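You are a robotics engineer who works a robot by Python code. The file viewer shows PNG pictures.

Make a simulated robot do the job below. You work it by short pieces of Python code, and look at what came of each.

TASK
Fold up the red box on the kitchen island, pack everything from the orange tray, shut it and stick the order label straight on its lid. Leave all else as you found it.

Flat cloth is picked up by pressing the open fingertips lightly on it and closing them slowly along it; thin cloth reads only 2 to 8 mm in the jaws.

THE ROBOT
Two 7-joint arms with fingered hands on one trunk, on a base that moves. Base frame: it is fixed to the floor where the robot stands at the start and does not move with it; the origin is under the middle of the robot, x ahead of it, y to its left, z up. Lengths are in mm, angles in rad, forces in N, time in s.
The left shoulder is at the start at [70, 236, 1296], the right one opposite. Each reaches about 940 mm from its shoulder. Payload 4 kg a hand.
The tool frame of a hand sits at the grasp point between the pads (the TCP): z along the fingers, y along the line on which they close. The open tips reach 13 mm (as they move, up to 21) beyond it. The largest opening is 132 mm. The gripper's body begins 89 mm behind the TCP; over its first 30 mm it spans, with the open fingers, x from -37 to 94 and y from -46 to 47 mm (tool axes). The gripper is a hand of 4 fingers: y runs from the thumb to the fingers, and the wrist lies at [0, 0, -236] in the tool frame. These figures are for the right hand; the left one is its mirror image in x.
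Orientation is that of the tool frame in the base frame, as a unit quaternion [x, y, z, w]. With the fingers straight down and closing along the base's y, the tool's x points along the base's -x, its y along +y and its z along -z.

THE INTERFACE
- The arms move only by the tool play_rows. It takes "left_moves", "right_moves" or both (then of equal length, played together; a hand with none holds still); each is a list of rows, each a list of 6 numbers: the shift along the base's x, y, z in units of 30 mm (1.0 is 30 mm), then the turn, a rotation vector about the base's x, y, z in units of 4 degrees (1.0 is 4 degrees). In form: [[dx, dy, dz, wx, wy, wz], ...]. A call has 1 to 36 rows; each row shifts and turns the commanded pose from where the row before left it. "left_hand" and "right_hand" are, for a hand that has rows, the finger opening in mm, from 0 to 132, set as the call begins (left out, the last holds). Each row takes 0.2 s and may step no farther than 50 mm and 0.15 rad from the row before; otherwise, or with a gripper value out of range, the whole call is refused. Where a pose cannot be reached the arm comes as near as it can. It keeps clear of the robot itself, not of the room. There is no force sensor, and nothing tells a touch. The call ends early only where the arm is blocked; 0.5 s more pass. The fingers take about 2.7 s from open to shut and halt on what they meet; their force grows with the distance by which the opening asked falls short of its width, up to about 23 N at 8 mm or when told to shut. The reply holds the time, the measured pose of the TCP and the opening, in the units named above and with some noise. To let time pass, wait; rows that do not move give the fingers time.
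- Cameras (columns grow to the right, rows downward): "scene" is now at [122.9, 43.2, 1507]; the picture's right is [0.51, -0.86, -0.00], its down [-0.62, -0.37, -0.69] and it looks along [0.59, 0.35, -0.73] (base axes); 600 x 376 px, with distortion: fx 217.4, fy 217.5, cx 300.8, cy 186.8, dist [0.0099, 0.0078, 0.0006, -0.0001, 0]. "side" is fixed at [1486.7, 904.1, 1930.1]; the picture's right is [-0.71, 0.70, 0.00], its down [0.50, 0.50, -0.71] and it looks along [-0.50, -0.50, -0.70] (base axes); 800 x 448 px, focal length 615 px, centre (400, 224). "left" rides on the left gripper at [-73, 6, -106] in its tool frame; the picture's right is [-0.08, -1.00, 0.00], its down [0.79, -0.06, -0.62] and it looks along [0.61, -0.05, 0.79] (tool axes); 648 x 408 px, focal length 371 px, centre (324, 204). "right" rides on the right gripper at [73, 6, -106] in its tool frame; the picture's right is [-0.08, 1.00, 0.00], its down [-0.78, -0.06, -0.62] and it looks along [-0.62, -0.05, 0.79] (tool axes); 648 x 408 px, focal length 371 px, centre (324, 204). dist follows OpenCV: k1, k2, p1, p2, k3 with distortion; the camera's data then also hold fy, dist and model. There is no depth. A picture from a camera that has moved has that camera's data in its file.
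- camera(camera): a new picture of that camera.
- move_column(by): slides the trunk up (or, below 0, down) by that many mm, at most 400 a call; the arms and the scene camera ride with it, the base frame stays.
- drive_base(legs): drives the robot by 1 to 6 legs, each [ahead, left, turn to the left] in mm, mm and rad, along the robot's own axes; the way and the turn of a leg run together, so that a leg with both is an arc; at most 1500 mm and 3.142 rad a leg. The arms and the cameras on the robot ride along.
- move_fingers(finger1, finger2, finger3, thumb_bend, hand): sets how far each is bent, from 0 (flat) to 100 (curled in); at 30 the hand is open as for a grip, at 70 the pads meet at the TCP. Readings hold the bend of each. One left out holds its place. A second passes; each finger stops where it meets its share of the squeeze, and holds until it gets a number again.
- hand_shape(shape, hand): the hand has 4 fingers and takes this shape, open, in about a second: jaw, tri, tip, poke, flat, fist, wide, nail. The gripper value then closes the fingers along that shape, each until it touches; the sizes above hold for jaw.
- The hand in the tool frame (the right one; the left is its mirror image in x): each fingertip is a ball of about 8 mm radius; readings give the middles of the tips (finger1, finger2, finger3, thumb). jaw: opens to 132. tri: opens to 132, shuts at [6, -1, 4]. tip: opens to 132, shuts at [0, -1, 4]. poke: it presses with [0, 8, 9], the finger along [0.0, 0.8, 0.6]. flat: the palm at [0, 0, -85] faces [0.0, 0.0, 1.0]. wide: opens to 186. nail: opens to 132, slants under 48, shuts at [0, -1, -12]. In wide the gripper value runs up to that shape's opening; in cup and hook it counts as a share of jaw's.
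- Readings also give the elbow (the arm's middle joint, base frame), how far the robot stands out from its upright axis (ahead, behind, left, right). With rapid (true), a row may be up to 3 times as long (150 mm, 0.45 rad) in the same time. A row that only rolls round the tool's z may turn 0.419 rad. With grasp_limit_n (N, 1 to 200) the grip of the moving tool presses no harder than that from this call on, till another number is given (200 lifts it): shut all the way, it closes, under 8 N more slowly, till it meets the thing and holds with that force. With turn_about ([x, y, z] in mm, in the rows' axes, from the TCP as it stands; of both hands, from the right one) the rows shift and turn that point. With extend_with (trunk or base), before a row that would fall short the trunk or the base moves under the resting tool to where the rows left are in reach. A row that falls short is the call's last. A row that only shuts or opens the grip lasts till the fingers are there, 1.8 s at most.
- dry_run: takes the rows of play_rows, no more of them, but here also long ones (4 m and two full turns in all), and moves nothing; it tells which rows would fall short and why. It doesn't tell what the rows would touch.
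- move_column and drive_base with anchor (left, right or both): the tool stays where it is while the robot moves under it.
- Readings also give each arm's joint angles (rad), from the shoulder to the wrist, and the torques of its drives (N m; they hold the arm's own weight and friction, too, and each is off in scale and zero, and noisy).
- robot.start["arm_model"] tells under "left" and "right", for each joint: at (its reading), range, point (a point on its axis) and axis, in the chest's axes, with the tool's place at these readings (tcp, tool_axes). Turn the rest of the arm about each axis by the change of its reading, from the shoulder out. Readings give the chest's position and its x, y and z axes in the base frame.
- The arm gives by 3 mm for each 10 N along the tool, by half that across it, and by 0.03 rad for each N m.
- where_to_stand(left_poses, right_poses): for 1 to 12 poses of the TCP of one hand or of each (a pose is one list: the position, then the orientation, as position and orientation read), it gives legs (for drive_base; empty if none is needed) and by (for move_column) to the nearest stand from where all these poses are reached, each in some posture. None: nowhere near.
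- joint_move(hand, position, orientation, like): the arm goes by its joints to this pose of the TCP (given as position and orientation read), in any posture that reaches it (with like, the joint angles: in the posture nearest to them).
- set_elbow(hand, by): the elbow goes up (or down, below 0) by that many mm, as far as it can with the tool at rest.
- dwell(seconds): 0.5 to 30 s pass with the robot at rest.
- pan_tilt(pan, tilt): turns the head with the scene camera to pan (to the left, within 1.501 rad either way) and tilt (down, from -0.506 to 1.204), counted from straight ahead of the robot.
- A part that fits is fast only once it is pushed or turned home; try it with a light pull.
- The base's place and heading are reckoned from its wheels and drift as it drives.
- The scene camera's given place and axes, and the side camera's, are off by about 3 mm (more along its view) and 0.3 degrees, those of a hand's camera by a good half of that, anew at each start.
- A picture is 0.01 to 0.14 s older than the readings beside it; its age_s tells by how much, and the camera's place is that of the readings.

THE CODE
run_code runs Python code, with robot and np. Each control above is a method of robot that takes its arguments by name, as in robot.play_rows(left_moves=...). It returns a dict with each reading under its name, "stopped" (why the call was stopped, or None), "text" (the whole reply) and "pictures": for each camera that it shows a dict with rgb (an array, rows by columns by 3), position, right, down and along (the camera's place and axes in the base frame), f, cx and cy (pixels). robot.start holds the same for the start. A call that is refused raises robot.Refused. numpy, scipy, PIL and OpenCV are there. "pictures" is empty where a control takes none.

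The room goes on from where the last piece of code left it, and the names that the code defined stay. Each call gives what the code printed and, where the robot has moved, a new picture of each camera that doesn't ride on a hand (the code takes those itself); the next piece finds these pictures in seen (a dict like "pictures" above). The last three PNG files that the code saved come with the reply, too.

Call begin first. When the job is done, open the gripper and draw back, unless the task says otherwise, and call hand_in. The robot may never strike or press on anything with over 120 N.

Request:
begin()

```text
The code runs in /workdir/runs/start0.
time_s: 0.0
left_position: [356.6, 432.2, 1074.8]
left_orientation: [0.001, 1.0, -0.001, 0.0]
left_grip_width: 131.6
left_shape: jaw
left_bend: [30.0, 30.0, 30.0, 30.0]
left_fingertips: [[-22.5, 73.9, 5.1], [0.0, 73.4, 4.3], [22.2, 74.1, 4.5], [0.0, -75.9, 3.8]]
left_joint angles: [0.0, 2.281, -0.169, 2.281, -0.962, 0.422, -2.36]
left_joint torques: [8.13, 12.47, 6.4, -3.38, -0.17, -0.31, 0.03]
left_elbow: [102.9, 504.1, 1519.6]
right_position: [410.1, -15.6, 1140.4]
right_orientation: [-0.001, 1.0, -0.001, -0.001]
right_grip_width: 131.8
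right_shape: jaw
right_bend: [30.0, 30.0, 30.0, 30.0]
right_fingertips: [[23.1, 75.0, 5.2], [0.1, 73.9, 4.7], [-23.1, 74.5, 4.5], [-0.3, -75.1, 3.9]]
right_joint angles: [2.079, 0.288, -1.614, 1.988, -1.461, 0.483, 1.716]
right_joint torques: [16.0, 1.17, 7.15, -4.16, -0.08, -0.23, -0.05]
right_elbow: [365.4, -304.6, 1465.0]
trunk travel left (down, up): [-775.0, 165.0]
robot x, y, heading: [-0.0, 1.5, -0.0]
stands out: [457.0, 288.0, 588.0, 361.0]
chest position: [3.5, 1.6, 1295.6]
chest axes: [[1.0, 0.0, -0.0027], [0.0, 1.0, -0.0014], [0.0027, 0.0014, 1.0]]
head pan, tilt: [0.538, 0.812]
at 0 s; pictures: scene, side
```

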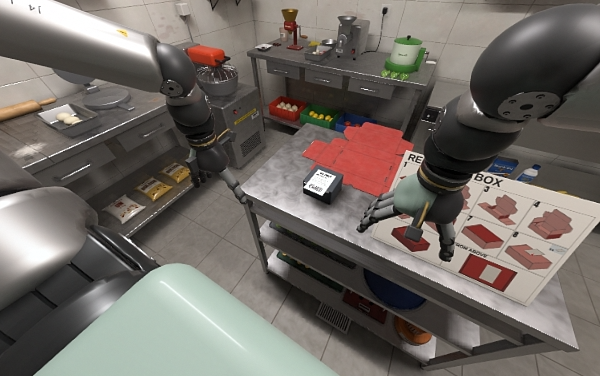

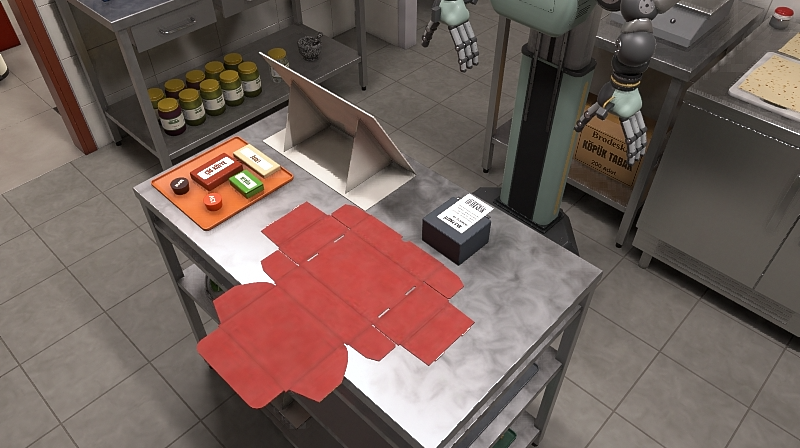

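```python
from PIL import Image
import cv2, json
def save(p,name,scale=1,crop=None):
    im=Image.fromarray(p['rgb'] if isinstance(p,dict) else p)
    if crop: im=im.crop(crop)
    if scale!=1: im=im.resize((int(im.width*scale),int(im.height*scale)),Image.LANCZOS)
    im.save(name)
print({k:(v if k not in('pictures','text') else None) for k,v in robot.start.items()})
for k,p in robot.start['pictures'].items():
    print(k,{a:b for a,b in p.items() if a!='rgb'})
r=robot.camera(camera='right'); print(r['text']); save(r['pictures']['right'],'r.png',1.5)
r=robot.camera(camera='left'); save(r['pictures']['left'],'l.png',1.5)
save(robot.start['pictures']['side'],'s.png',2.5,(130,100,620,448))
```

```text
{'stopped': None, 'text': None, 'time_s': 0.0, 'left_position': [356.6, 432.2, 1074.8], 'left_orientation': [0.001, 1.0, -0.001, 0.0], 'left_grip_width': 131.6, 'left_shape': 'jaw', 'left_bend': [30.0, 30.0, 30.0, 30.0], 'left_fingertips': [[-22.5, 73.9, 5.1], [0.0, 73.4, 4.3], [22.2, 74.1, 4.5], [0.0, -75.9, 3.8]], 'left_joint angles': [0.0, 2.281, -0.169, 2.281, -0.962, 0.422, -2.36], 'left_joint torques': [8.13, 12.47, 6.4, -3.38, -0.17, -0.31, 0.03], 'left_elbow': [102.9, 504.1, 1519.6], 'right_position': [410.1, -15.6, 1140.4], 'right_orientation': [-0.001, 1.0, -0.001, -0.001], 'right_grip_width': 131.8, 'right_shape': 'jaw', 'right_bend': [30.0, 30.0, 30.0, 30.0], 'right_fingertips': [[23.1, 75.0, 5.2], [0.1, 73.9, 4.7], [-23.1, 74.5, 4.5], [-0.3, -75.1, 3.9]], 'right_joint angles': [2.079, 0.288, -1.614, 1.988, -1.461, 0.483, 1.716], 'right_joint torques': [16.0, 1.17, 7.15, -4.16, -0.08, -0.23, -0.05], 'right_elbow': [365.4, -304.6, 1465.0], 'trunk travel left (down, up)': [-775.0, 165.0], 'robot x, y, heading': [-0.0, 1.5, -0.0], 'stands out': [457.0, 288.0, 588.0,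 361.0], 'chest position': [3.5, 1.6, 1295.6], 'chest axes': [[1.0, 0.0, -0.0027], [0.0, 1.0, -0.0014], [0.0027, 0.0014, 1.0]], 'head pan, tilt': [0.538, 0.812], 'pictures': None, 'arm_model': {'left': {'at': [0.0007, 2.28045, -0.16895, 2.28062, -0.9615, 0.42272, -2.35934], 'range': [[-1.15192, 2.96706], [-0.40143, 2.56563], [-2.56563, 2.56563], [0.03491, 2.51327], [-1.46608, 1.46608], [-2.00713, 2.00713], [-3.00197, 3.00197]], 'point': [[66.5, 160.4, 0.7], [66.5, 233.6, 0.8], [66.3, 312.6, 68.8], [96.7, 500.3, 223.6], [326.8, 405.5, 91.1], [349.8, 428.5, 19.6], [350.0, 428.6, -35.4]], 'axis': [[0.0, -1.0, -0.0014], [1.0, 0.0, 0.0034], [0.0022, -0.7577, -0.6526], [-0.1657, 0.6433, -0.7474], [-0.641, -0.6462, -0.4141], [-0.7094, 0.7048, -0.0018], [-0.0043, -0.0017, 1.0]], 'slides': [False, False, False, False, False, False, False], 'tcp': [350.8, 428.9, -216.7], 'tool_axes': [[-1.0, 0.0, -0.0043], [0.0, 1.0, 0.0017], [0.0043, 0.0017, -1.0]]}, 'right': {'at': [2.07869, 0.28885, -1.6146, 1.98845, -1.46014, 0.48398, 1.71618], 'range': [[-1.15192, 2.96706], [-0.40143, 2.56563], [-2.56563, 2.56563], [0.03491, 2.51327], [-1.46608, 1.46608], [-2.00713, 2.00713], [-3.00197, 3.00197]], 'point': [[66.5, -164.1, 0.2], [66.5, -237.4, 0.1], [153.7, -267.1, 48.9], [365.5, -306.5, 165.9], [366.9, -24.8, 153.6], [403.4, -19.4, 84.3], [403.6, -19.3, 29.3]], 'axis': [[0.0, -1.0, -0.0014], [0.4886, 0.0013, -0.8725], [0.8364, -0.2855, 0.468], [-0.4773, 0.0407, 0.8778], [0.8738, 0.1274, 0.4692], [-0.145, 0.9894, 0.0012], [0.0043, 0.0019, -1.0]], 'slides': [False, False, False, False, False, False, False], 'tcp': [404.4, -19.0, -152.0], 'tool_axes': [[-1.0, -0.0001, -0.0043], [-0.0001, 1.0, 0.0019], [0.0043, 0.0019, -1.0]]}}}
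scene {'position': array([ 122.9,   43.2, 1507. ]), 'right': array([ 5.118e-01, -8.591e-01, -1.000e-04]), 'down': array([-0.6247, -0.3721, -0.6865]), 'along': array([ 0.5897,  0.3514, -0.7271]), 'f': 217.4, 'cx': 300.8, 'cy': 186.8, 'fy': 217.5, 'dist': array([ 0.0099,  0.0078,  0.0006, -0.0001,  0.    ]), 'model': 'radial', 'age_s': 0.03}
right {'position': array([ 335.9,  -11.6, 1246.8]), 'right': array([7.910e-02, 9.969e-01, 2.000e-04]), 'down': array([ 0.786 , -0.0625,  0.615 ]), 'along': array([ 0.6131, -0.0486, -0.7885]), 'f': 371.1, 'cx': 324.0, 'cy': 204.0, 'age_s': 0.014}
left {'position': array([ 429.2,  436.8, 1180.3]), 'right': array([ 0.0761, -0.9971,  0.0011]), 'down': array([-0.7839, -0.0591,  0.618 ]), 'along': array([-0.6161, -0.0479, -0.7862]), 'f': 371.1, 'cx': 324.0, 'cy': 204.0, 'age_s': 0.023}
side {'position': array([1486.7,  904.1, 1930.1]), 'right': array([-0.7109,  0.7033,  0.    ]), 'down': array([ 0.4954,  0.5008, -0.7097]), 'along': array([-0.4991, -0.5046, -0.7045]), 'f': 615.4, 'cx': 400.0, 'cy': 224.0, 'age_s': 0.023}
taken
at 0 s; pictures: r.png, l.png, s.png
```

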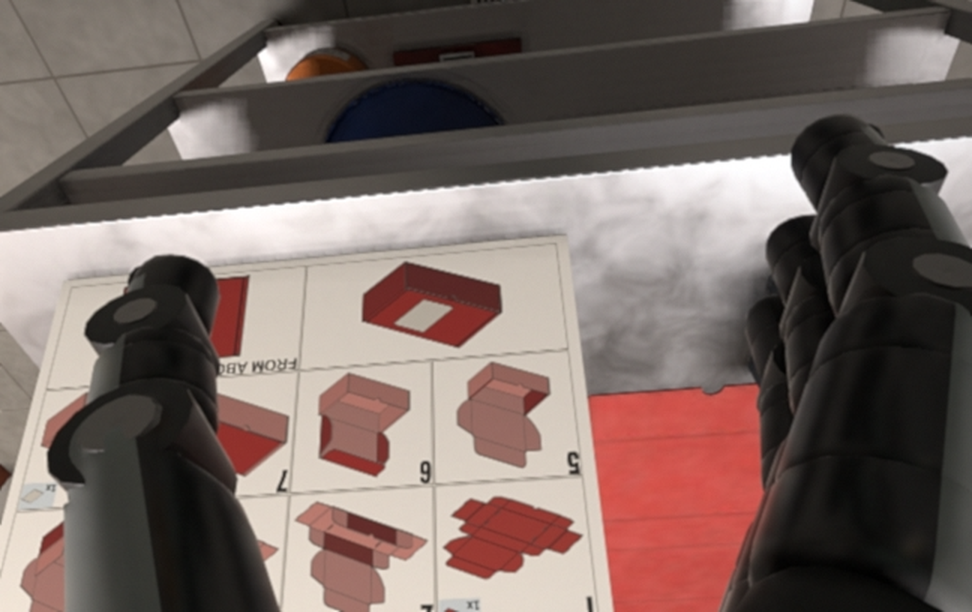

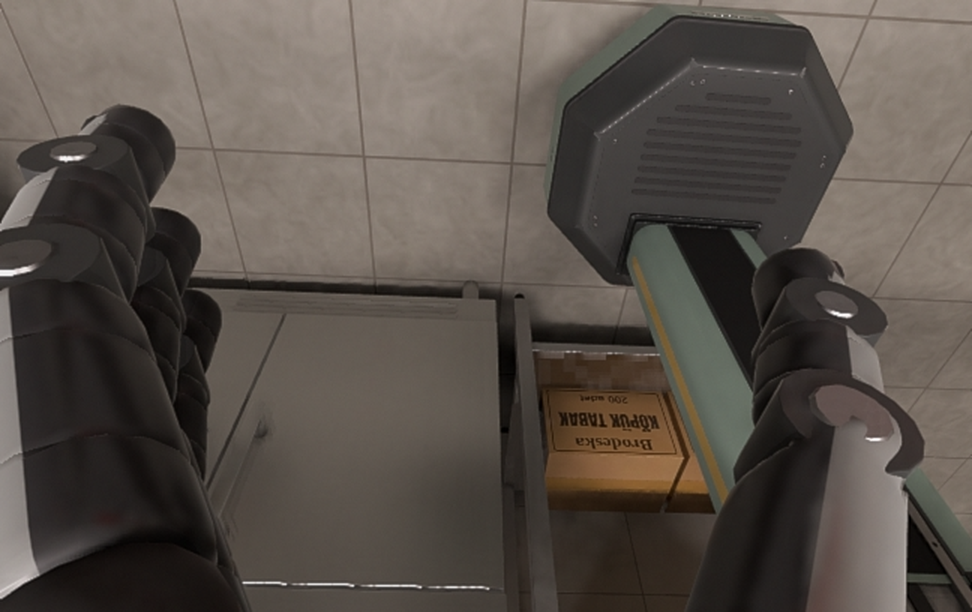

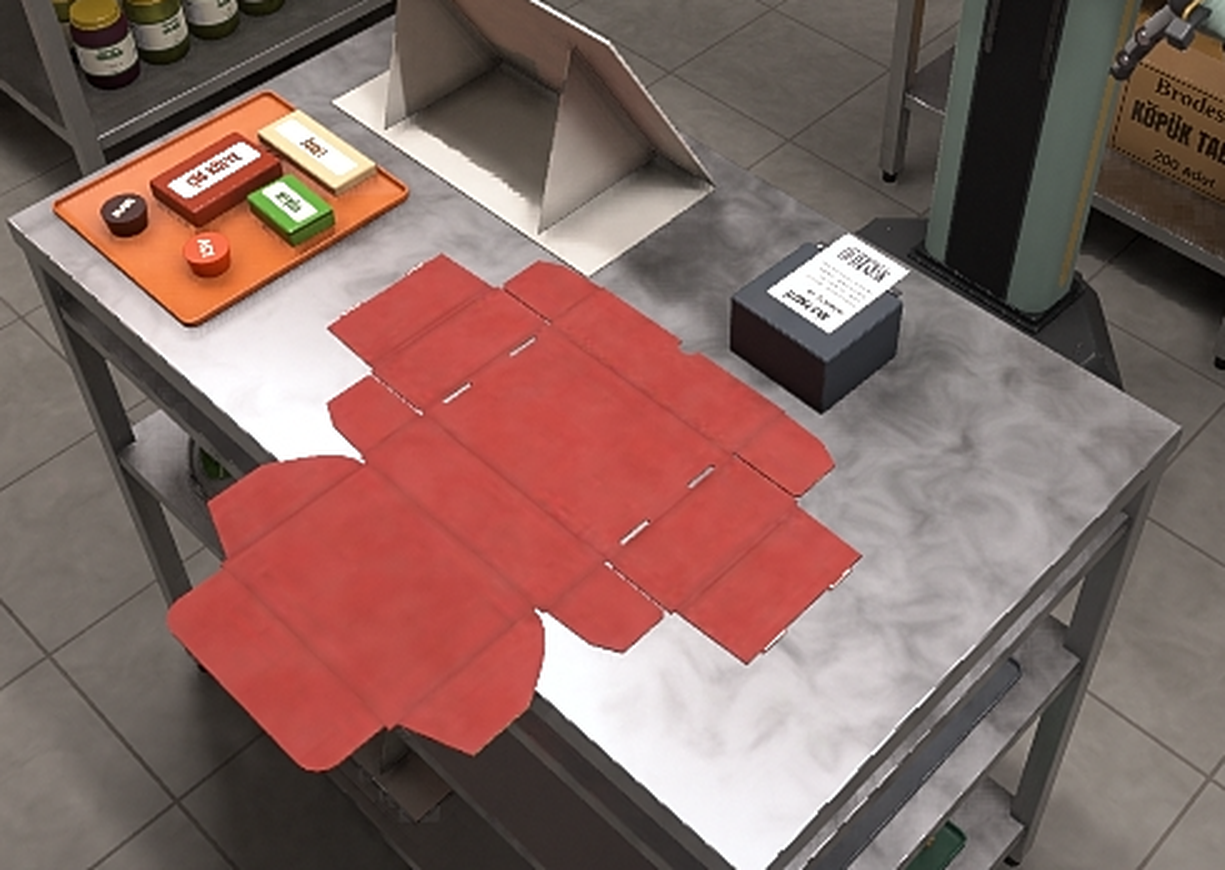

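```python
from scipy.spatial.transform import Rotation as Rot
np.set_printoptions(precision=1,suppress=True,linewidth=160)
def ray(p,u,v):
    fx=p['f']; fy=p.get('fy',fx)
    if 'dist' in p and p['dist'] is not None:
        K=np.array([[fx,0,p['cx']],[0,fy,p['cy']],[0,0,1.]])
        x,y=cv2.undistortPoints(np.array([[[u,v]]],float),K,np.array(p['dist'],float))[0,0]
    else: x=(u-p['cx'])/fx; y=(v-p['cy'])/fy
    d=np.array(p['along'])+x*np.array(p['right'])+y*np.array(p['down'])
    return np.array(p['position'],float),d/np.linalg.norm(d)
def hit(p,u,v,z):
    o,d=ray(p,u,v); return o+d*(z-o[2])/d[2]
def tri(*obs):
    A=np.zeros((3,3));b=np.zeros(3);rs=[]
    for p,u,v in obs:
        o,d=ray(p,u,v);M=np.eye(3)-np.outer(d,d);A+=M;b+=M@o;rs.append((o,M))
    X=np.linalg.solve(A,b)
    return X,[round(float(np.linalg.norm(M@(X-o))),1) for o,M in rs]
def proj(p,X):
    X=np.atleast_2d(np.array(X,float))-np.array(p['position'])
    c=np.stack([X@np.array(p['right']),X@np.array(p['down']),X@np.array(p['along'])],1)
    x=c[:,0]/c[:,2];y=c[:,1]/c[:,2]
    if 'dist' in p and p['dist'] is not None:
        k1,k2,p1,p2,k3=p['dist'];r2=x*x+y*y;k=1+k1*r2+k2*r2**2+k3*r2**3
        x,y=x*k+2*p1*x*y+p2*(r2+2*x*x),y*k+p1*(r2+2*y*y)+2*p2*x*y
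    return np.stack([p['f']*x+p['cx'],p.get('fy',p['f'])*y+p['cy']],1)
S0=robot.start['pictures']['side'];C0=robot.start['pictures']['scene']
save(C0,'c.png',4,(230,100,600,376))
print(tri((S0,602,270),(C0,241,187)))
print(tri((S0,475,322),(C0,303,154)))
```

```text
(array([515.4, 567.4, 865.9]), [6.8, 6.8])
(array([829.1, 457.9, 865.3]), [5.2, 5.2])
at 0 s; pictures: c.png
```

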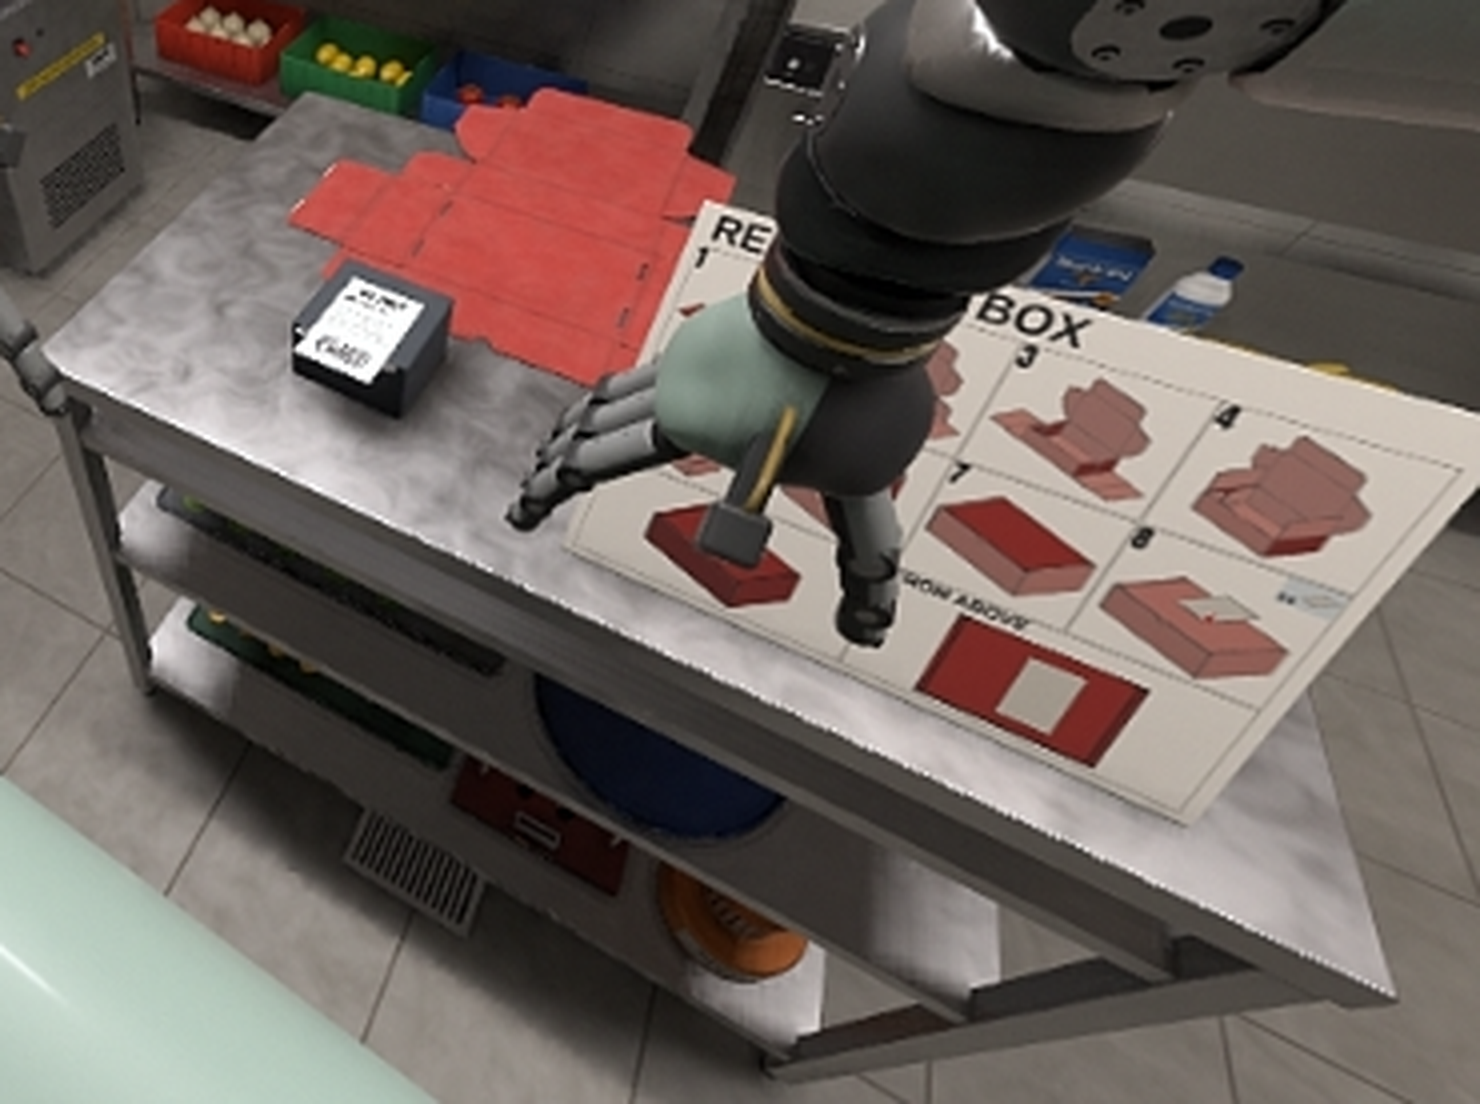

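```python
ST={'r':robot.start}
def upd(r):
    if 'left_position' in r: ST['r']=r
    return r
def pos(h): return np.array(ST['r'][h+'_position'],float)
def rot(h): return Rot.from_quat(ST['r'][h+'_orientation'])
def status(r=None):
    r=r or ST['r']
    for h in('left','right'):
        R=Rot.from_quat(r[h+'_orientation']).as_matrix()
        print(h,r[h+'_position'],'y',np.round(R[:,1],2).tolist(),'z',np.round(R[:,2],2).tolist(),'w',r[h+'_grip_width'],r[h+'_shape'],'q',r[h+'_joint angles'],'elb',r[h+'_elbow'])
    print('t',r['time_s'],'stopped',r['stopped'],'base',r['robot x, y, heading'],'trunk',r['trunk travel left (down, up)'])
def seg_rows(p0,R0,p1,R1,step=30,astep=0.12,n=None):
    dp=np.array(p1,float)-p0; w=(R1*R0.inv()).as_rotvec()
    if n is None: n=max(1,int(np.ceil(max(np.linalg.norm(dp)/step,np.linalg.norm(w)/astep)-1e-9)))
    return [list(dp/n/30)+list(np.degrees(w/n)/4)]*n
def path_rows(h,wps,step=30,astep=0.12):
    p,R=pos(h),rot(h);rows=[]
    for w in wps:
        p1=np.array(w[0],float);R1=w[1] if len(w)>1 and w[1] is not None else R
        rows+=seg_rows(p,R,p1,R1,step,astep,w[2] if len(w)>2 else None);p,R=p1,R1
    return rows
def play(L=None,Rr=None,**kw):
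    n=max(len(L or []),len(Rr or []))
    if L is not None: L=[list(map(float,x)) for x in L]+[[0]*6]*(n-len(L))
    if Rr is not None: Rr=[list(map(float,x)) for x in Rr]+[[0]*6]*(n-len(Rr))
    for i in range(0,n,36):
        a={}
        if L is not None:a['left_moves']=L[i:i+36]
        if Rr is not None:a['right_moves']=Rr[i:i+36]
        r=upd(robot.play_rows(**a,**kw))
        if r['stopped']: print('STOPPED:',r['stopped']);break
    return r
def go(h,p,R=None,step=30,astep=0.12,grip=None,**kw):
    rows=path_rows(h,[(p,R)],step,astep)
    if grip is not None: kw[h+'_hand']=grip
    return play(rows if h=='left' else None,rows if h=='right' else None,**kw)
def gop(h,wps,step=30,astep=0.12,grip=None,**kw):
    rows=path_rows(h,wps,step,astep)
    if grip is not None: kw[h+'_hand']=grip
    return play(rows if h=='left' else None,rows if h=='right' else None,**kw)
def cam(c,name=None,scale=1.5,crop=None,flip=False):
    p=robot.camera(camera=c)['pictures'][c]
    if name:
        im=Image.fromarray(p['rgb'])
        if crop: im=im.crop(crop)
        im=im.resize((int(im.width*scale),int(im.height*scale)),Image.LANCZOS)
        if flip: im=im.rotate(180)
        im.save(name)
    return p
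def frame(y,z):
    z=np.array(z,float);z/=np.linalg.norm(z);y=np.array(y,float);y=y-z*(y@z);y/=np.linalg.norm(y)
    return Rot.from_matrix(np.stack([np.cross(y,z),y,z],1))
def rx(d): return Rot.from_euler('x',d,degrees=True)
def ry(d): return Rot.from_euler('y',d,degrees=True)
def rz(d): return Rot.from_euler('z',d,degrees=True)
DOWN=frame([0,1,0],[0,0,-1])
for n,(u,v) in dict(tl=(602,270),tr=(134,188),back=(432,448),s1=(264,141),s2=(366,210),s3=(415,175),tr1=(152,182),tr2=(206,231),tr3=(294,177),tr4=(236,136),b1=(475,322),b2=(429,365),b3=(307,202),b4=(261,231),b5=(197,347),b6=(252,408)).items(): print(n,hit(S0,u,v,865))
r=go('right',[370,-120,1230],DOWN);status()
p=cam('right','r.png',2,flip=True)
print(r['text'])
```

```text
tl [509.  571.8 865. ]
tr [1132. -442.  865.]
back [1093.2  588.   865. ]
s1 [ 771.5 -368.8  865. ]
s2 [757.8  45.6 865. ]
s3 [573.   37.3 865. ]
tr1 [1086.6 -430.7  865. ]
tr2 [1084.1 -173.   865. ]
tr3 [ 807.8 -183.4  865. ]
tr4 [ 814.6 -444.7  865. ]
b1 [826.4 462.3 865. ]
b2 [971.9 465.9 865. ]
b3 [844.7 -82.  865. ]
b4 [989.1 -79.1 865. ]
b5 [1278.3  103.1  865. ]
b6 [1277.5  295.3  865. ]
left [356.4, 431.8, 1074.9] y [0.0, 1.0, -0.0] z [-0.0, -0.0, -1.0] w 131.6 jaw q [-0.002, 2.279, -0.169, 2.278, -0.962, 0.424, -2.361] elb [100.5, 502.7, 1517.2]
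right [367.8, -121.8, 1230.4] y [-0.0, 1.0, -0.0] z [-0.0, -0.0, -1.0] w 131.8 jaw q [2.601, 0.565, -1.892, 2.203, -1.257, 0.841, 1.63] elb [239.0, -396.6, 1558.6]
t 2.1 stopped None base [-0.0, 1.5, -0.0] trunk [-775.0, 165.0]
time_s: 2.1
left_position: [356.4, 431.8, 1074.9]
left_orientation: [0.001, 1.0, -0.001, 0.0]
left_grip_width: 131.6
left_shape: jaw
left_bend: [30.0, 30.0, 30.0, 30.0]
left_fingertips: [[-22.5, 73.9, 5.1], [0.0, 73.4, 4.3], [22.2, 74.1, 4.5], [0.0, -75.9, 3.8]]
left_joint angles: [-0.002, 2.279, -0.169, 2.278, -0.962, 0.424, -2.361]
left_joint torques: [7.72, 12.56, 6.61, -3.66, -0.13, -0.32, 0.0]
left_elbow: [100.5, 502.7, 1517.2]
right_position: [367.8, -121.8, 1230.4]
right_orientation: [-0.001, 1.0, -0.001, -0.001]
right_grip_width: 131.8
right_shape: jaw
right_bend: [30.0, 30.0, 30.0, 30.0]
right_fingertips: [[23.1, 75.0, 5.2], [0.1, 73.9, 4.7], [-23.1, 74.5, 4.5], [-0.3, -75.1, 3.9]]
right_joint angles: [2.601, 0.565, -1.892, 2.203, -1.257, 0.841, 1.63]
right_joint torques: [11.09, -1.72, 4.39, -6.06, -0.07, -0.12, 0.03]
right_elbow: [239.0, -396.6, 1558.6]
right joints allow a turn about the tool's z of: [1.396, -4.712]
trunk travel left (down, up): [-775.0, 165.0]
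robot x, y, heading: [-0.0, 1.5, -0.0]
stands out: [457.0, 288.0, 587.0, 469.0]
chest position: [3.0, 1.1, 1294.8]
chest axes: [[1.0, 0.0, -0.0021], [0.0, 1.0, -0.0007], [0.0021, 0.0007, 1.0]]
head pan, tilt: [0.538, 0.812]
at 2 s; pictures: scene, side, r.png
```

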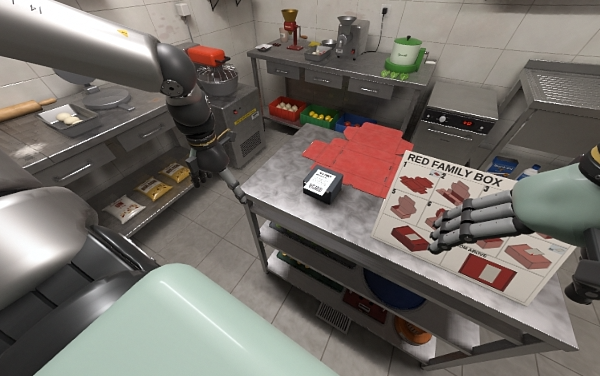

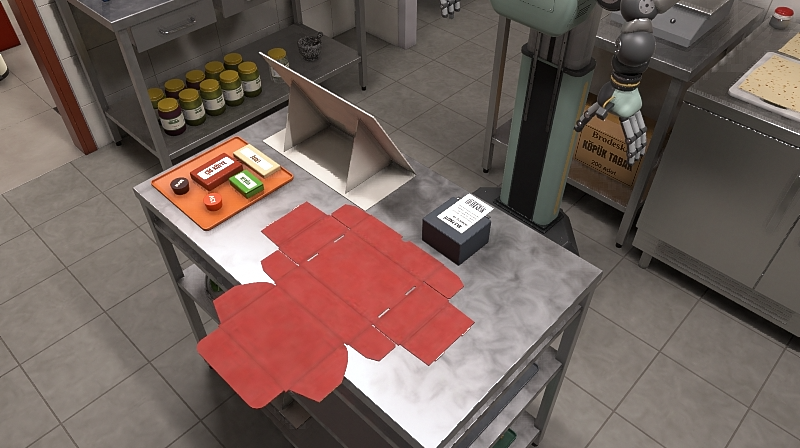

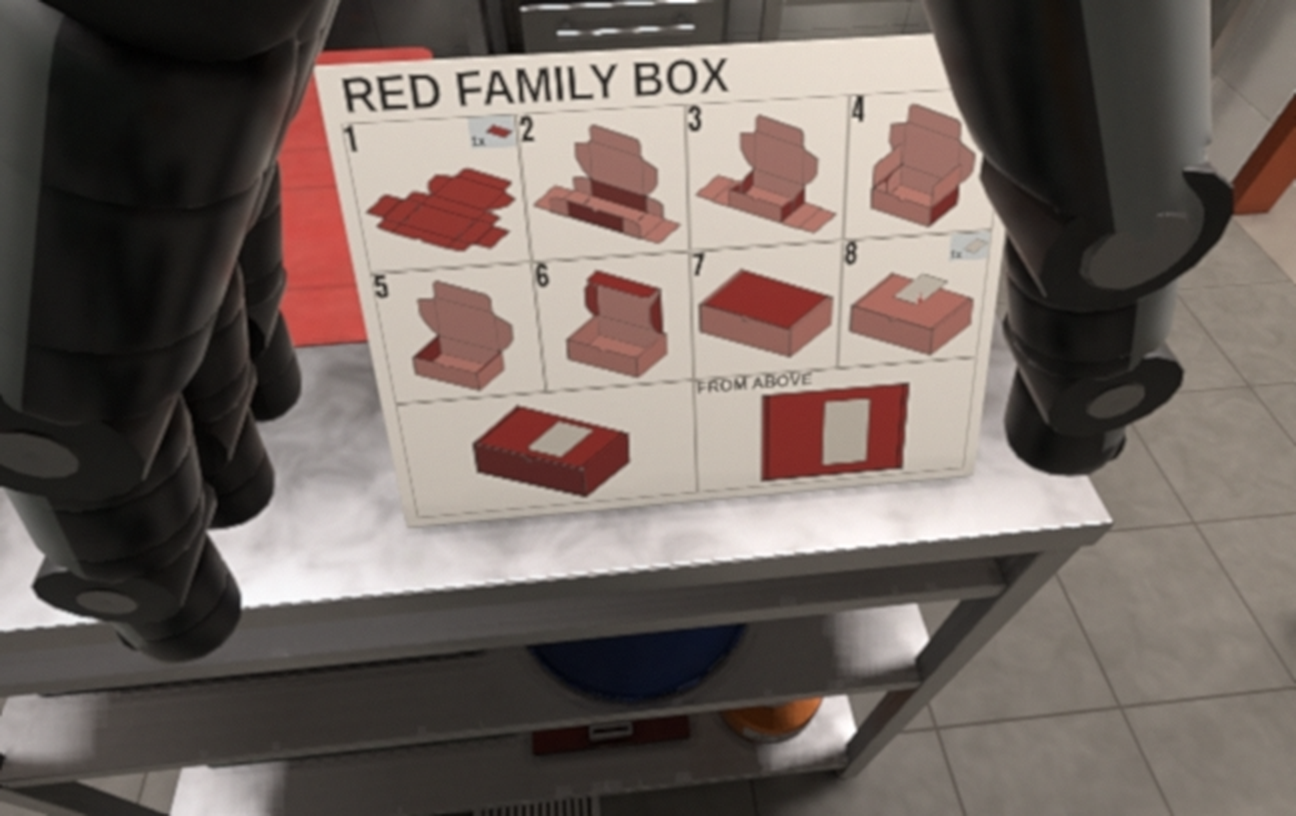

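```python
upd(robot.hand_shape(shape='wide',hand='right'))
r=go('right',[570,-50,1130],ry(-8)*DOWN);status()
P1=cam('right','r1.png',2.2,flip=True)
r=go('right',[570,-230,1130],ry(-8)*DOWN);status()
P2=cam('right','r2.png',2.2,flip=True)
r=go('right',[490,-220,1020],ry(-8)*DOWN);status()
P3=cam('right','r3.png',2.2,flip=True)
```

```text
left [357.0, 432.4, 1074.5] y [0.0, 1.0, -0.0] z [-0.0, -0.0, -1.0] w 131.6 jaw q [0.002, 2.279, -0.171, 2.281, -0.962, 0.422, -2.36] elb [100.5, 502.7, 1517.2]
right [572.4, -49.5, 1131.0] y [0.0, 1.0, 0.0] z [0.14, 0.0, -0.99] w 185.6 wide q [2.26, 0.206, -2.121, 1.637, -1.107, 0.506, 1.405] elb [346.5, -279.8, 1502.7]
t 5.1 stopped None base [-0.0, 1.5, -0.0] trunk [-775.0, 165.0]
left [356.7, 432.0, 1074.6] y [0.0, 1.0, -0.0] z [-0.0, -0.0, -1.0] w 131.6 jaw q [-0.002, 2.278, -0.171, 2.279, -0.96, 0.421, -2.361] elb [100.5, 502.7, 1517.2]
right [568.6, -231.2, 1130.4] y [0.0, 1.0, 0.0] z [0.14, 0.0, -0.99] w 185.6 wide q [2.34, 0.609, -2.255, 1.792, -1.171, 0.424, 1.096] elb [296.5, -414.3, 1490.5]
t 7.0 stopped None base [-0.0, 1.5, -0.0] trunk [-775.0, 165.0]
left [356.1, 431.9, 1076.0] y [0.0, 1.0, -0.0] z [-0.0, -0.0, -1.0] w 131.6 jaw q [0.002, 2.281, -0.169, 2.278, -0.962, 0.428, -2.361] elb [99.6, 501.4, 1518.4]
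right [491.6, -220.4, 1020.4] y [0.0, 1.0, 0.01] z [0.14, 0.01, -0.99] w 185.6 wide q [2.138, 0.752, -2.183, 2.114, -1.145, 0.106, 1.292] elb [309.3, -452.4, 1424.7]
t 9.1 stopped None base [-0.0, 1.5, -0.0] trunk [-775.0, 165.0]
at 9 s; pictures: scene, side, r1.png, r2.png, r3.png
```

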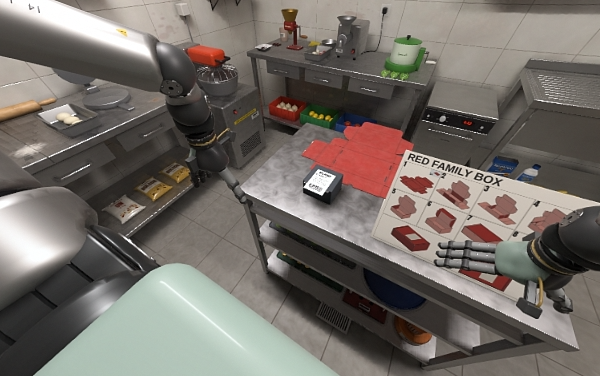

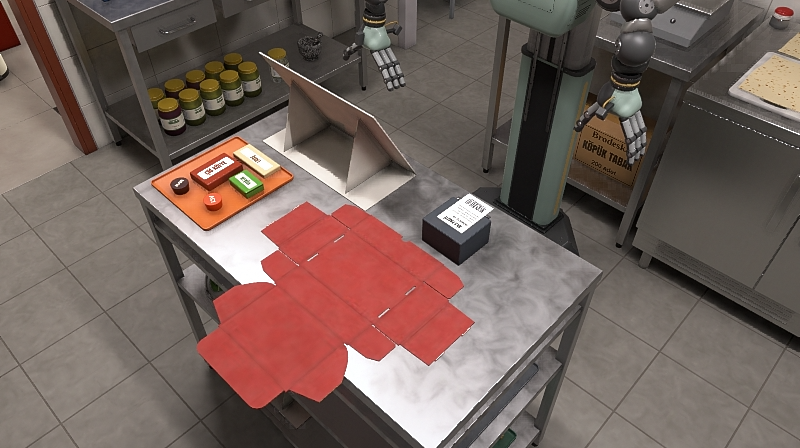

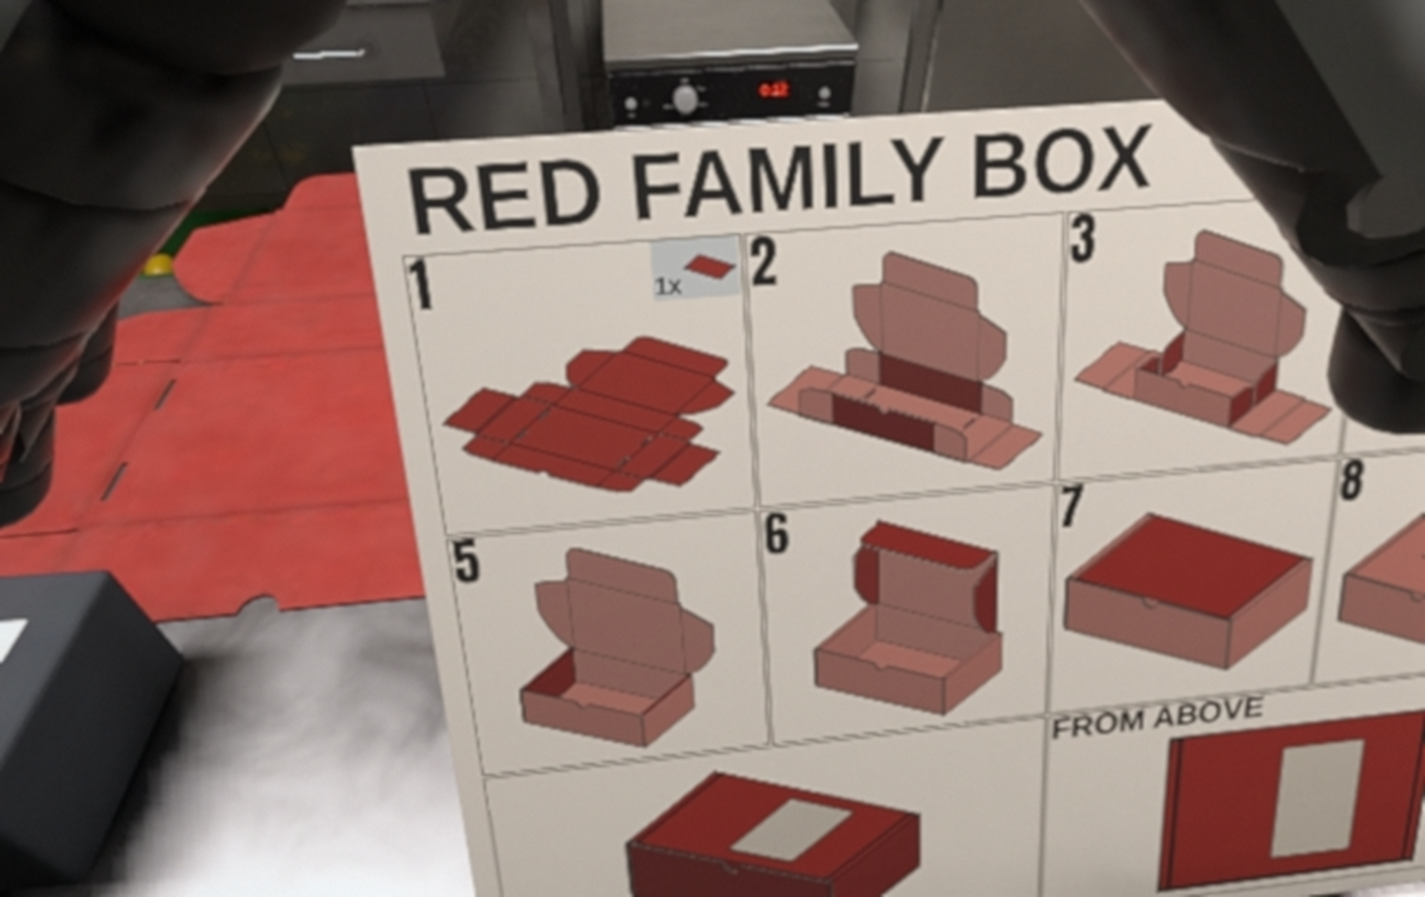

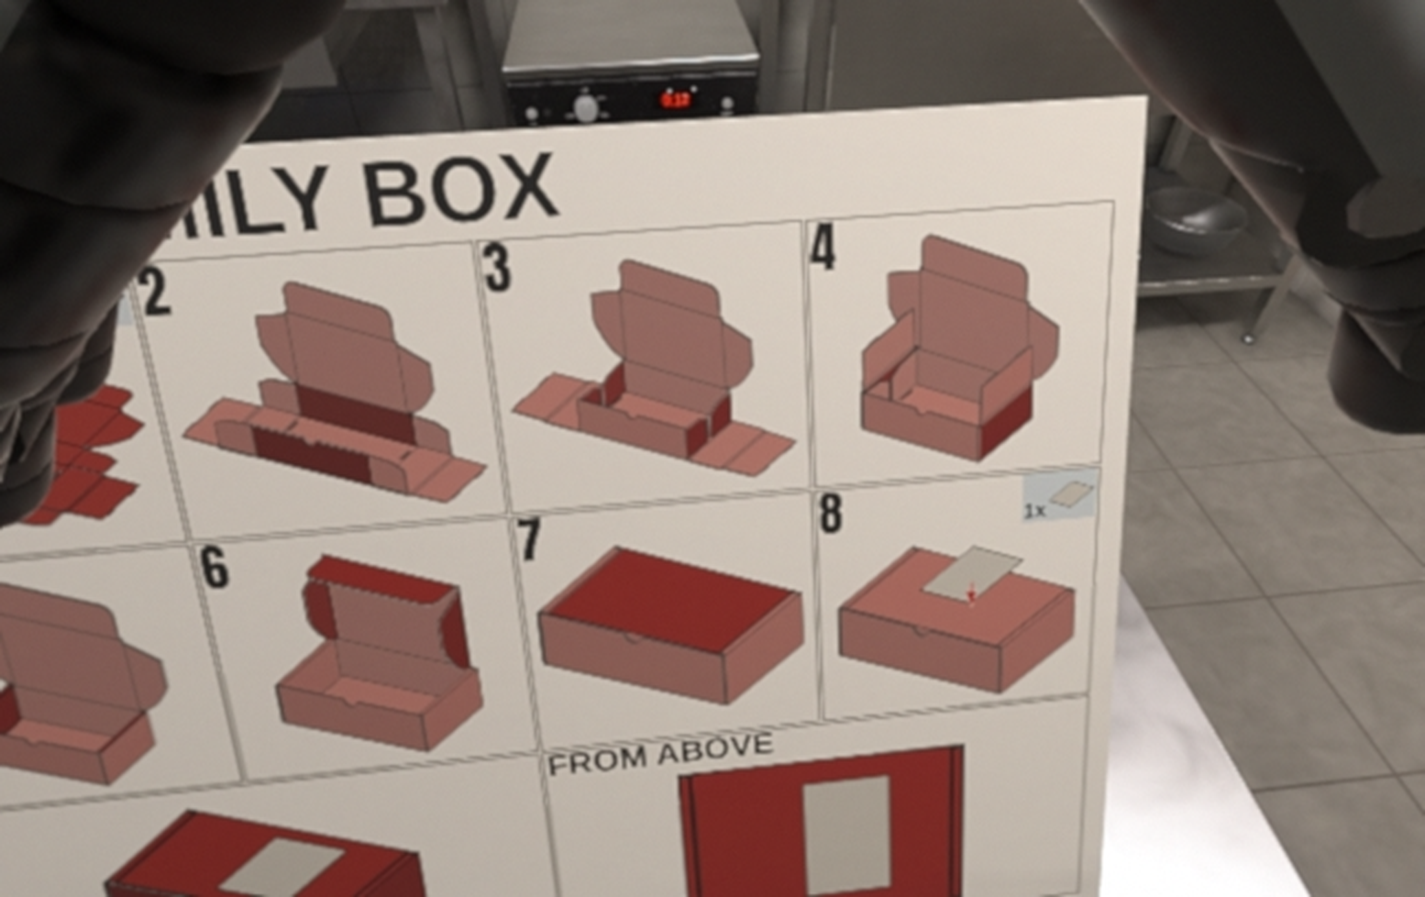

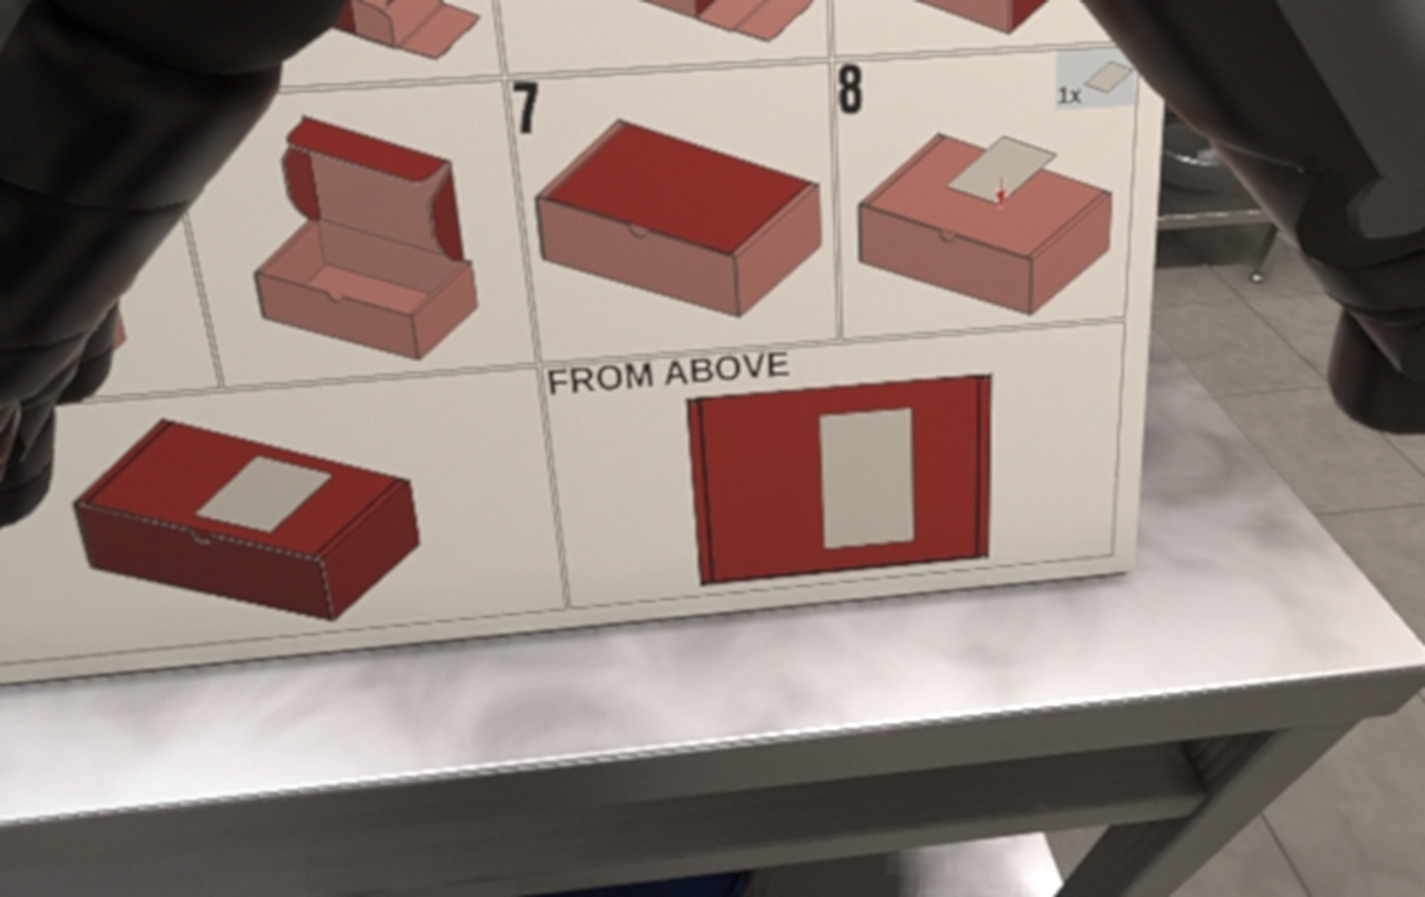

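```python
def unf(u,v,s=2.2): return 648-u/s-0.5,408-v/s-0.5
a=tri((P1,*unf(353,147)),(S0,372,117)); print('sign top left',a)
b=tri((P2,*unf(1147,96)),(S0,259,52)); print('sign top right',b)
c=tri((P3,*unf(1133,572)),(C0,230+1188/4,100+826/4)); print('sign bottom right',c)
H=cv2.getPerspectiveTransform(np.float32([[688,400],[991,375],[988,556],[702,584]]),np.float32([[0,0],[1,0],[1,1],[0,1]]))
print(np.round(cv2.perspectiveTransform(np.float32([[[820,415],[912,407],[913,540],[825,549],[701,399],[979,376]]]),H),3).tolist())
r=go('right',[430,-200,1200],DOWN);upd(robot.hand_shape(shape='jaw',hand='right'))
r=go('left',[430,400,1200],DOWN)
status()
print(r['text'])
```

```text
sign top left (array([ 721.6,   41.1, 1125.9]), [0.0, 0.0])
sign top right (array([ 729.6, -382.4, 1124.9]), [2.5, 2.5])
sign bottom right (array([ 293.2, -113.5, 1268.9]), [1.5, 1.5])
[[[0.4259999990463257, 0.1340000033378601], [0.734000027179718, 0.13300000131130219], [0.734000027179718, 0.8650000095367432], [0.4269999861717224, 0.8679999709129333], [0.041999999433755875, 0.0], [0.9589999914169312, 0.0]]]
left [431.9, 401.0, 1200.9] y [0.0, 1.0, -0.0] z [-0.0, -0.0, -1.0] w 131.6 jaw q [-0.141, 2.391, 0.255, 1.986, -1.208, 0.744, -2.414] elb [138.1, 467.0, 1545.9]
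right [429.4, -200.8, 1202.9] y [-0.0, 1.0, -0.0] z [-0.0, -0.0, -1.0] w 131.6 jaw q [2.573, 0.674, -2.114, 2.103, -1.325, 0.714, 1.304] elb [239.0, -431.2, 1528.1]
t 14.5 stopped None base [-0.0, 1.5, -0.0] trunk [-775.0, 165.0]
time_s: 14.5
left_position: [431.9, 401.0, 1200.9]
left_orientation: [0.001, 1.0, -0.001, 0.0]
left_grip_width: 131.6
left_shape: jaw
left_bend: [30.0, 30.0, 30.0, 30.0]
left_fingertips: [[-22.5, 73.9, 5.1], [0.0, 73.4, 4.3], [22.2, 74.1, 4.5], [0.0, -75.9, 3.8]]
left_joint angles: [-0.141, 2.391, 0.255, 1.986, -1.208, 0.744, -2.414]
left_joint torques: [11.33, 9.77, 6.37, -4.79, -0.26, -0.26, 0.07]
left_elbow: [138.1, 467.0, 1545.9]
right_position: [429.4, -200.8, 1202.9]
right_orientation: [-0.001, 1.0, -0.002, -0.002]
right_grip_width: 131.6
right_shape: jaw
right_bend: [30.0, 30.0, 30.0, 25.0]
right_fingertips: [[23.2, 74.5, 5.4], [-0.1, 74.0, 5.5], [-23.5, 73.4, 4.9], [-0.6, -75.9, 4.3]]
right_joint angles: [2.573, 0.674, -2.114, 2.103, -1.325, 0.714, 1.304]
right_joint torques: [12.76, -4.65, 5.79, -5.35, -0.09, -0.18, 0.05]
right_elbow: [239.0, -431.2, 1528.1]
left joints allow a turn about the tool's z of: [0.524, -5.411]
trunk travel left (down, up): [-775.0, 165.0]
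robot x, y, heading: [-0.0, 1.5, -0.0]
stands out: [532.0, 288.0, 551.0, 509.0]
chest position: [3.3, 1.9, 1294.6]
chest axes: [[1.0, 0.0, -0.0028], [0.0, 1.0, -0.0004], [0.0028, 0.0004, 1.0]]
head pan, tilt: [0.538, 0.812]
at 14 s; pictures: scene, side
```

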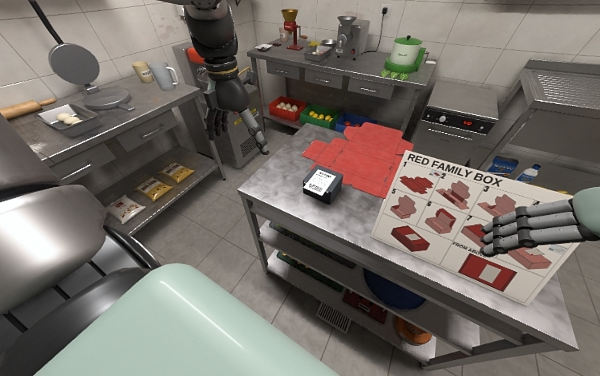

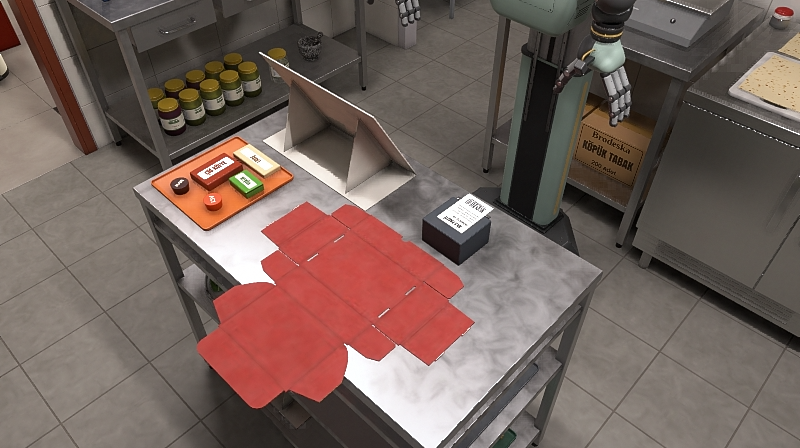

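```python
r=upd(robot.drive_base(legs=[[0,230,0],[170,0,0]]));status()
r=upd(robot.pan_tilt(pan=0,tilt=0.85));
save(r['pictures']['scene'],'c.png',2.5) if 'scene' in r['pictures'] else None
print(r['text'])
```

```text
left [602.1, 626.0, 1201.0] y [0.0, 1.0, -0.0] z [-0.0, -0.0, -1.0] w 131.6 jaw q [-0.138, 2.391, 0.255, 1.988, -1.21, 0.744, -2.412] elb [301.1, 693.4, 1546.3]
right [599.2, 27.4, 1199.9] y [-0.0, 1.0, -0.0] z [-0.01, -0.0, -1.0] w 131.6 jaw q [2.571, 0.674, -2.114, 2.103, -1.325, 0.712, 1.304] elb [409.4, -202.3, 1528.9]
t 18.1 stopped None base [169.5, 226.2, -0.0] trunk [-775.0, 165.0]
time_s: 19.4
left_position: [599.6, 625.8, 1200.8]
left_orientation: [0.001, 1.0, -0.001, 0.0]
left_grip_width: 131.6
left_shape: jaw
left_bend: [30.0, 30.0, 30.0, 30.0]
left_fingertips: [[-22.5, 73.9, 5.1], [0.0, 73.4, 4.3], [22.2, 74.1, 4.5], [0.0, -75.9, 3.8]]
left_joint angles: [-0.14, 2.391, 0.255, 1.988, -1.208, 0.744, -2.412]
left_joint torques: [11.48, 10.28, 6.64, -4.83, -0.2, -0.32, 0.04]
left_elbow: [301.1, 693.4, 1546.3]
right_position: [599.2, 25.9, 1199.9]
right_orientation: [0.0, 1.0, -0.002, -0.002]
right_grip_width: 131.6
right_shape: jaw
right_bend: [30.0, 30.0, 30.0, 25.0]
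right_fingertips: [[23.2, 74.5, 5.4], [-0.1, 74.0, 5.5], [-23.5, 73.4, 4.9], [-0.6, -75.9, 4.3]]
right_joint angles: [2.571, 0.672, -2.114, 2.103, -1.325, 0.712, 1.304]
right_joint torques: [12.93, -4.03, 5.74, -5.26, -0.05, -0.15, 0.05]
right_elbow: [409.4, -202.3, 1528.9]
trunk travel left (down, up): [-775.0, 165.0]
robot x, y, heading: [169.3, 226.2, -0.0]
stands out: [531.0, 288.0, 551.0, 509.0]
chest position: [171.9, 228.3, 1296.0]
chest axes: [[1.0, -0.0014, -0.0026], [0.0014, 1.0, -0.0005], [0.0026, 0.0005, 1.0]]
head pan, tilt: [0.0, 0.852]
at 19 s; pictures: scene, side
```

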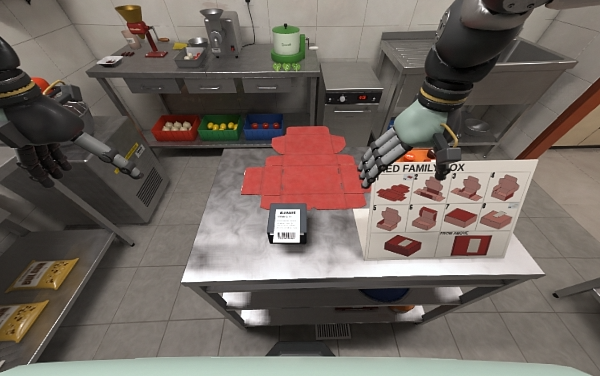

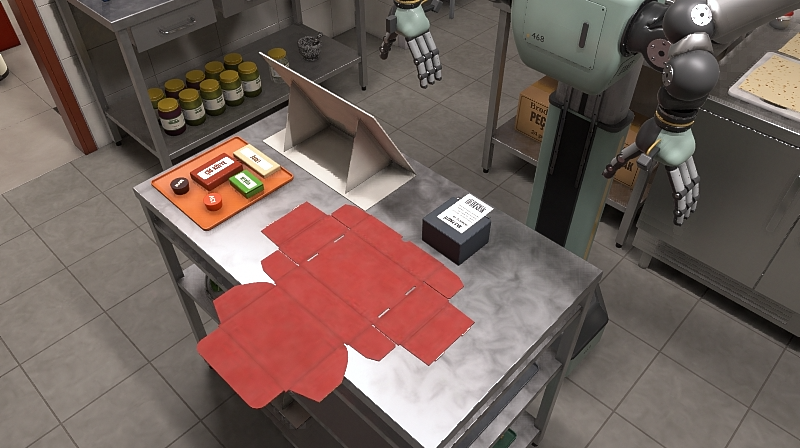

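```python
LD=frame([0,-1,0],[0,0,-1])
r=gop('left',[([640,520,1200],rz(90)*DOWN),([700,400,1150],rz(179)*DOWN)],astep=0.14);status()
upd(robot.hand_shape(shape='wide',hand='left'))
r=go('left',[740,330,1120],ry(8)*LD);status()
A1=cam('left','l1.png',2,flip=True)
r=go('left',[860,330,1120],ry(8)*LD);status()
A2=cam('left','l2.png',2,flip=True)
r=go('left',[800,200,1120],ry(8)*LD);status()
A3=cam('left','l3.png',2,flip=True)
```

```text
left [692.1, 415.0, 1155.8] y [-0.21, -0.98, 0.01] z [0.0, -0.01, -1.0] w 131.6 jaw q [-0.92, 2.555, 1.182, 1.77, -1.454, 0.517, 0.902] elb [486.8, 632.4, 1466.8]
right [599.5, 26.7, 1200.9] y [-0.0, 1.0, -0.0] z [-0.0, -0.0, -1.0] w 131.6 jaw q [2.573, 0.675, -2.112, 2.107, -1.325, 0.714, 1.306] elb [407.6, -203.4, 1529.8]
t 24.5 stopped None base [169.3, 226.2, -0.0] trunk [-775.0, 165.0]
left [694.4, 413.8, 1154.6] y [-0.2, -0.98, 0.01] z [0.0, -0.01, -1.0] w 185.1 wide q [-0.923, 2.559, 1.18, 1.766, -1.452, 0.517, 0.909] elb [490.9, 630.3, 1469.7]
right [600.0, 26.5, 1200.7] y [-0.0, 1.0, -0.0] z [-0.0, -0.0, -1.0] w 131.6 jaw q [2.573, 0.674, -2.112, 2.105, -1.325, 0.712, 1.306] elb [407.6, -203.4, 1529.8]
t 25.9 stopped None base [169.3, 226.1, -0.0] trunk [-775.0, 165.0]
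left [696.1, 413.7, 1153.7] y [-0.2, -0.98, 0.02] z [-0.0, -0.02, -1.0] w 185.1 wide q [-0.927, 2.559, 1.18, 1.758, -1.445, 0.518, 0.904] elb [493.1, 629.0, 1468.5]
right [598.7, 26.3, 1200.9] y [-0.0, 1.0, -0.0] z [-0.0, -0.0, -1.0] w 131.6 jaw q [2.573, 0.674, -2.112, 2.105, -1.325, 0.712, 1.306] elb [407.6, -203.4, 1529.8]
t 26.5 stopped None base [169.3, 226.2, -0.0] trunk [-775.0, 165.0]
left [696.9, 412.0, 1151.3] y [-0.19, -0.98, 0.02] z [0.0, -0.02, -1.0] w 185.1 wide q [-0.948, 2.557, 1.206, 1.752, -1.463, 0.504, 0.913] elb [495.9, 630.3, 1463.8]
right [598.8, 26.3, 1200.9] y [-0.0, 1.0, -0.0] z [-0.0, -0.0, -1.0] w 131.6 jaw q [2.573, 0.674, -2.112, 2.105, -1.325, 0.712, 1.306] elb [407.6, -203.4, 1529.8]
t 27.1 stopped None base [169.3, 226.1, -0.0] trunk [-775.0, 165.0]
at 27 s; pictures: scene, side, l1.png, l2.png, l3.png
```

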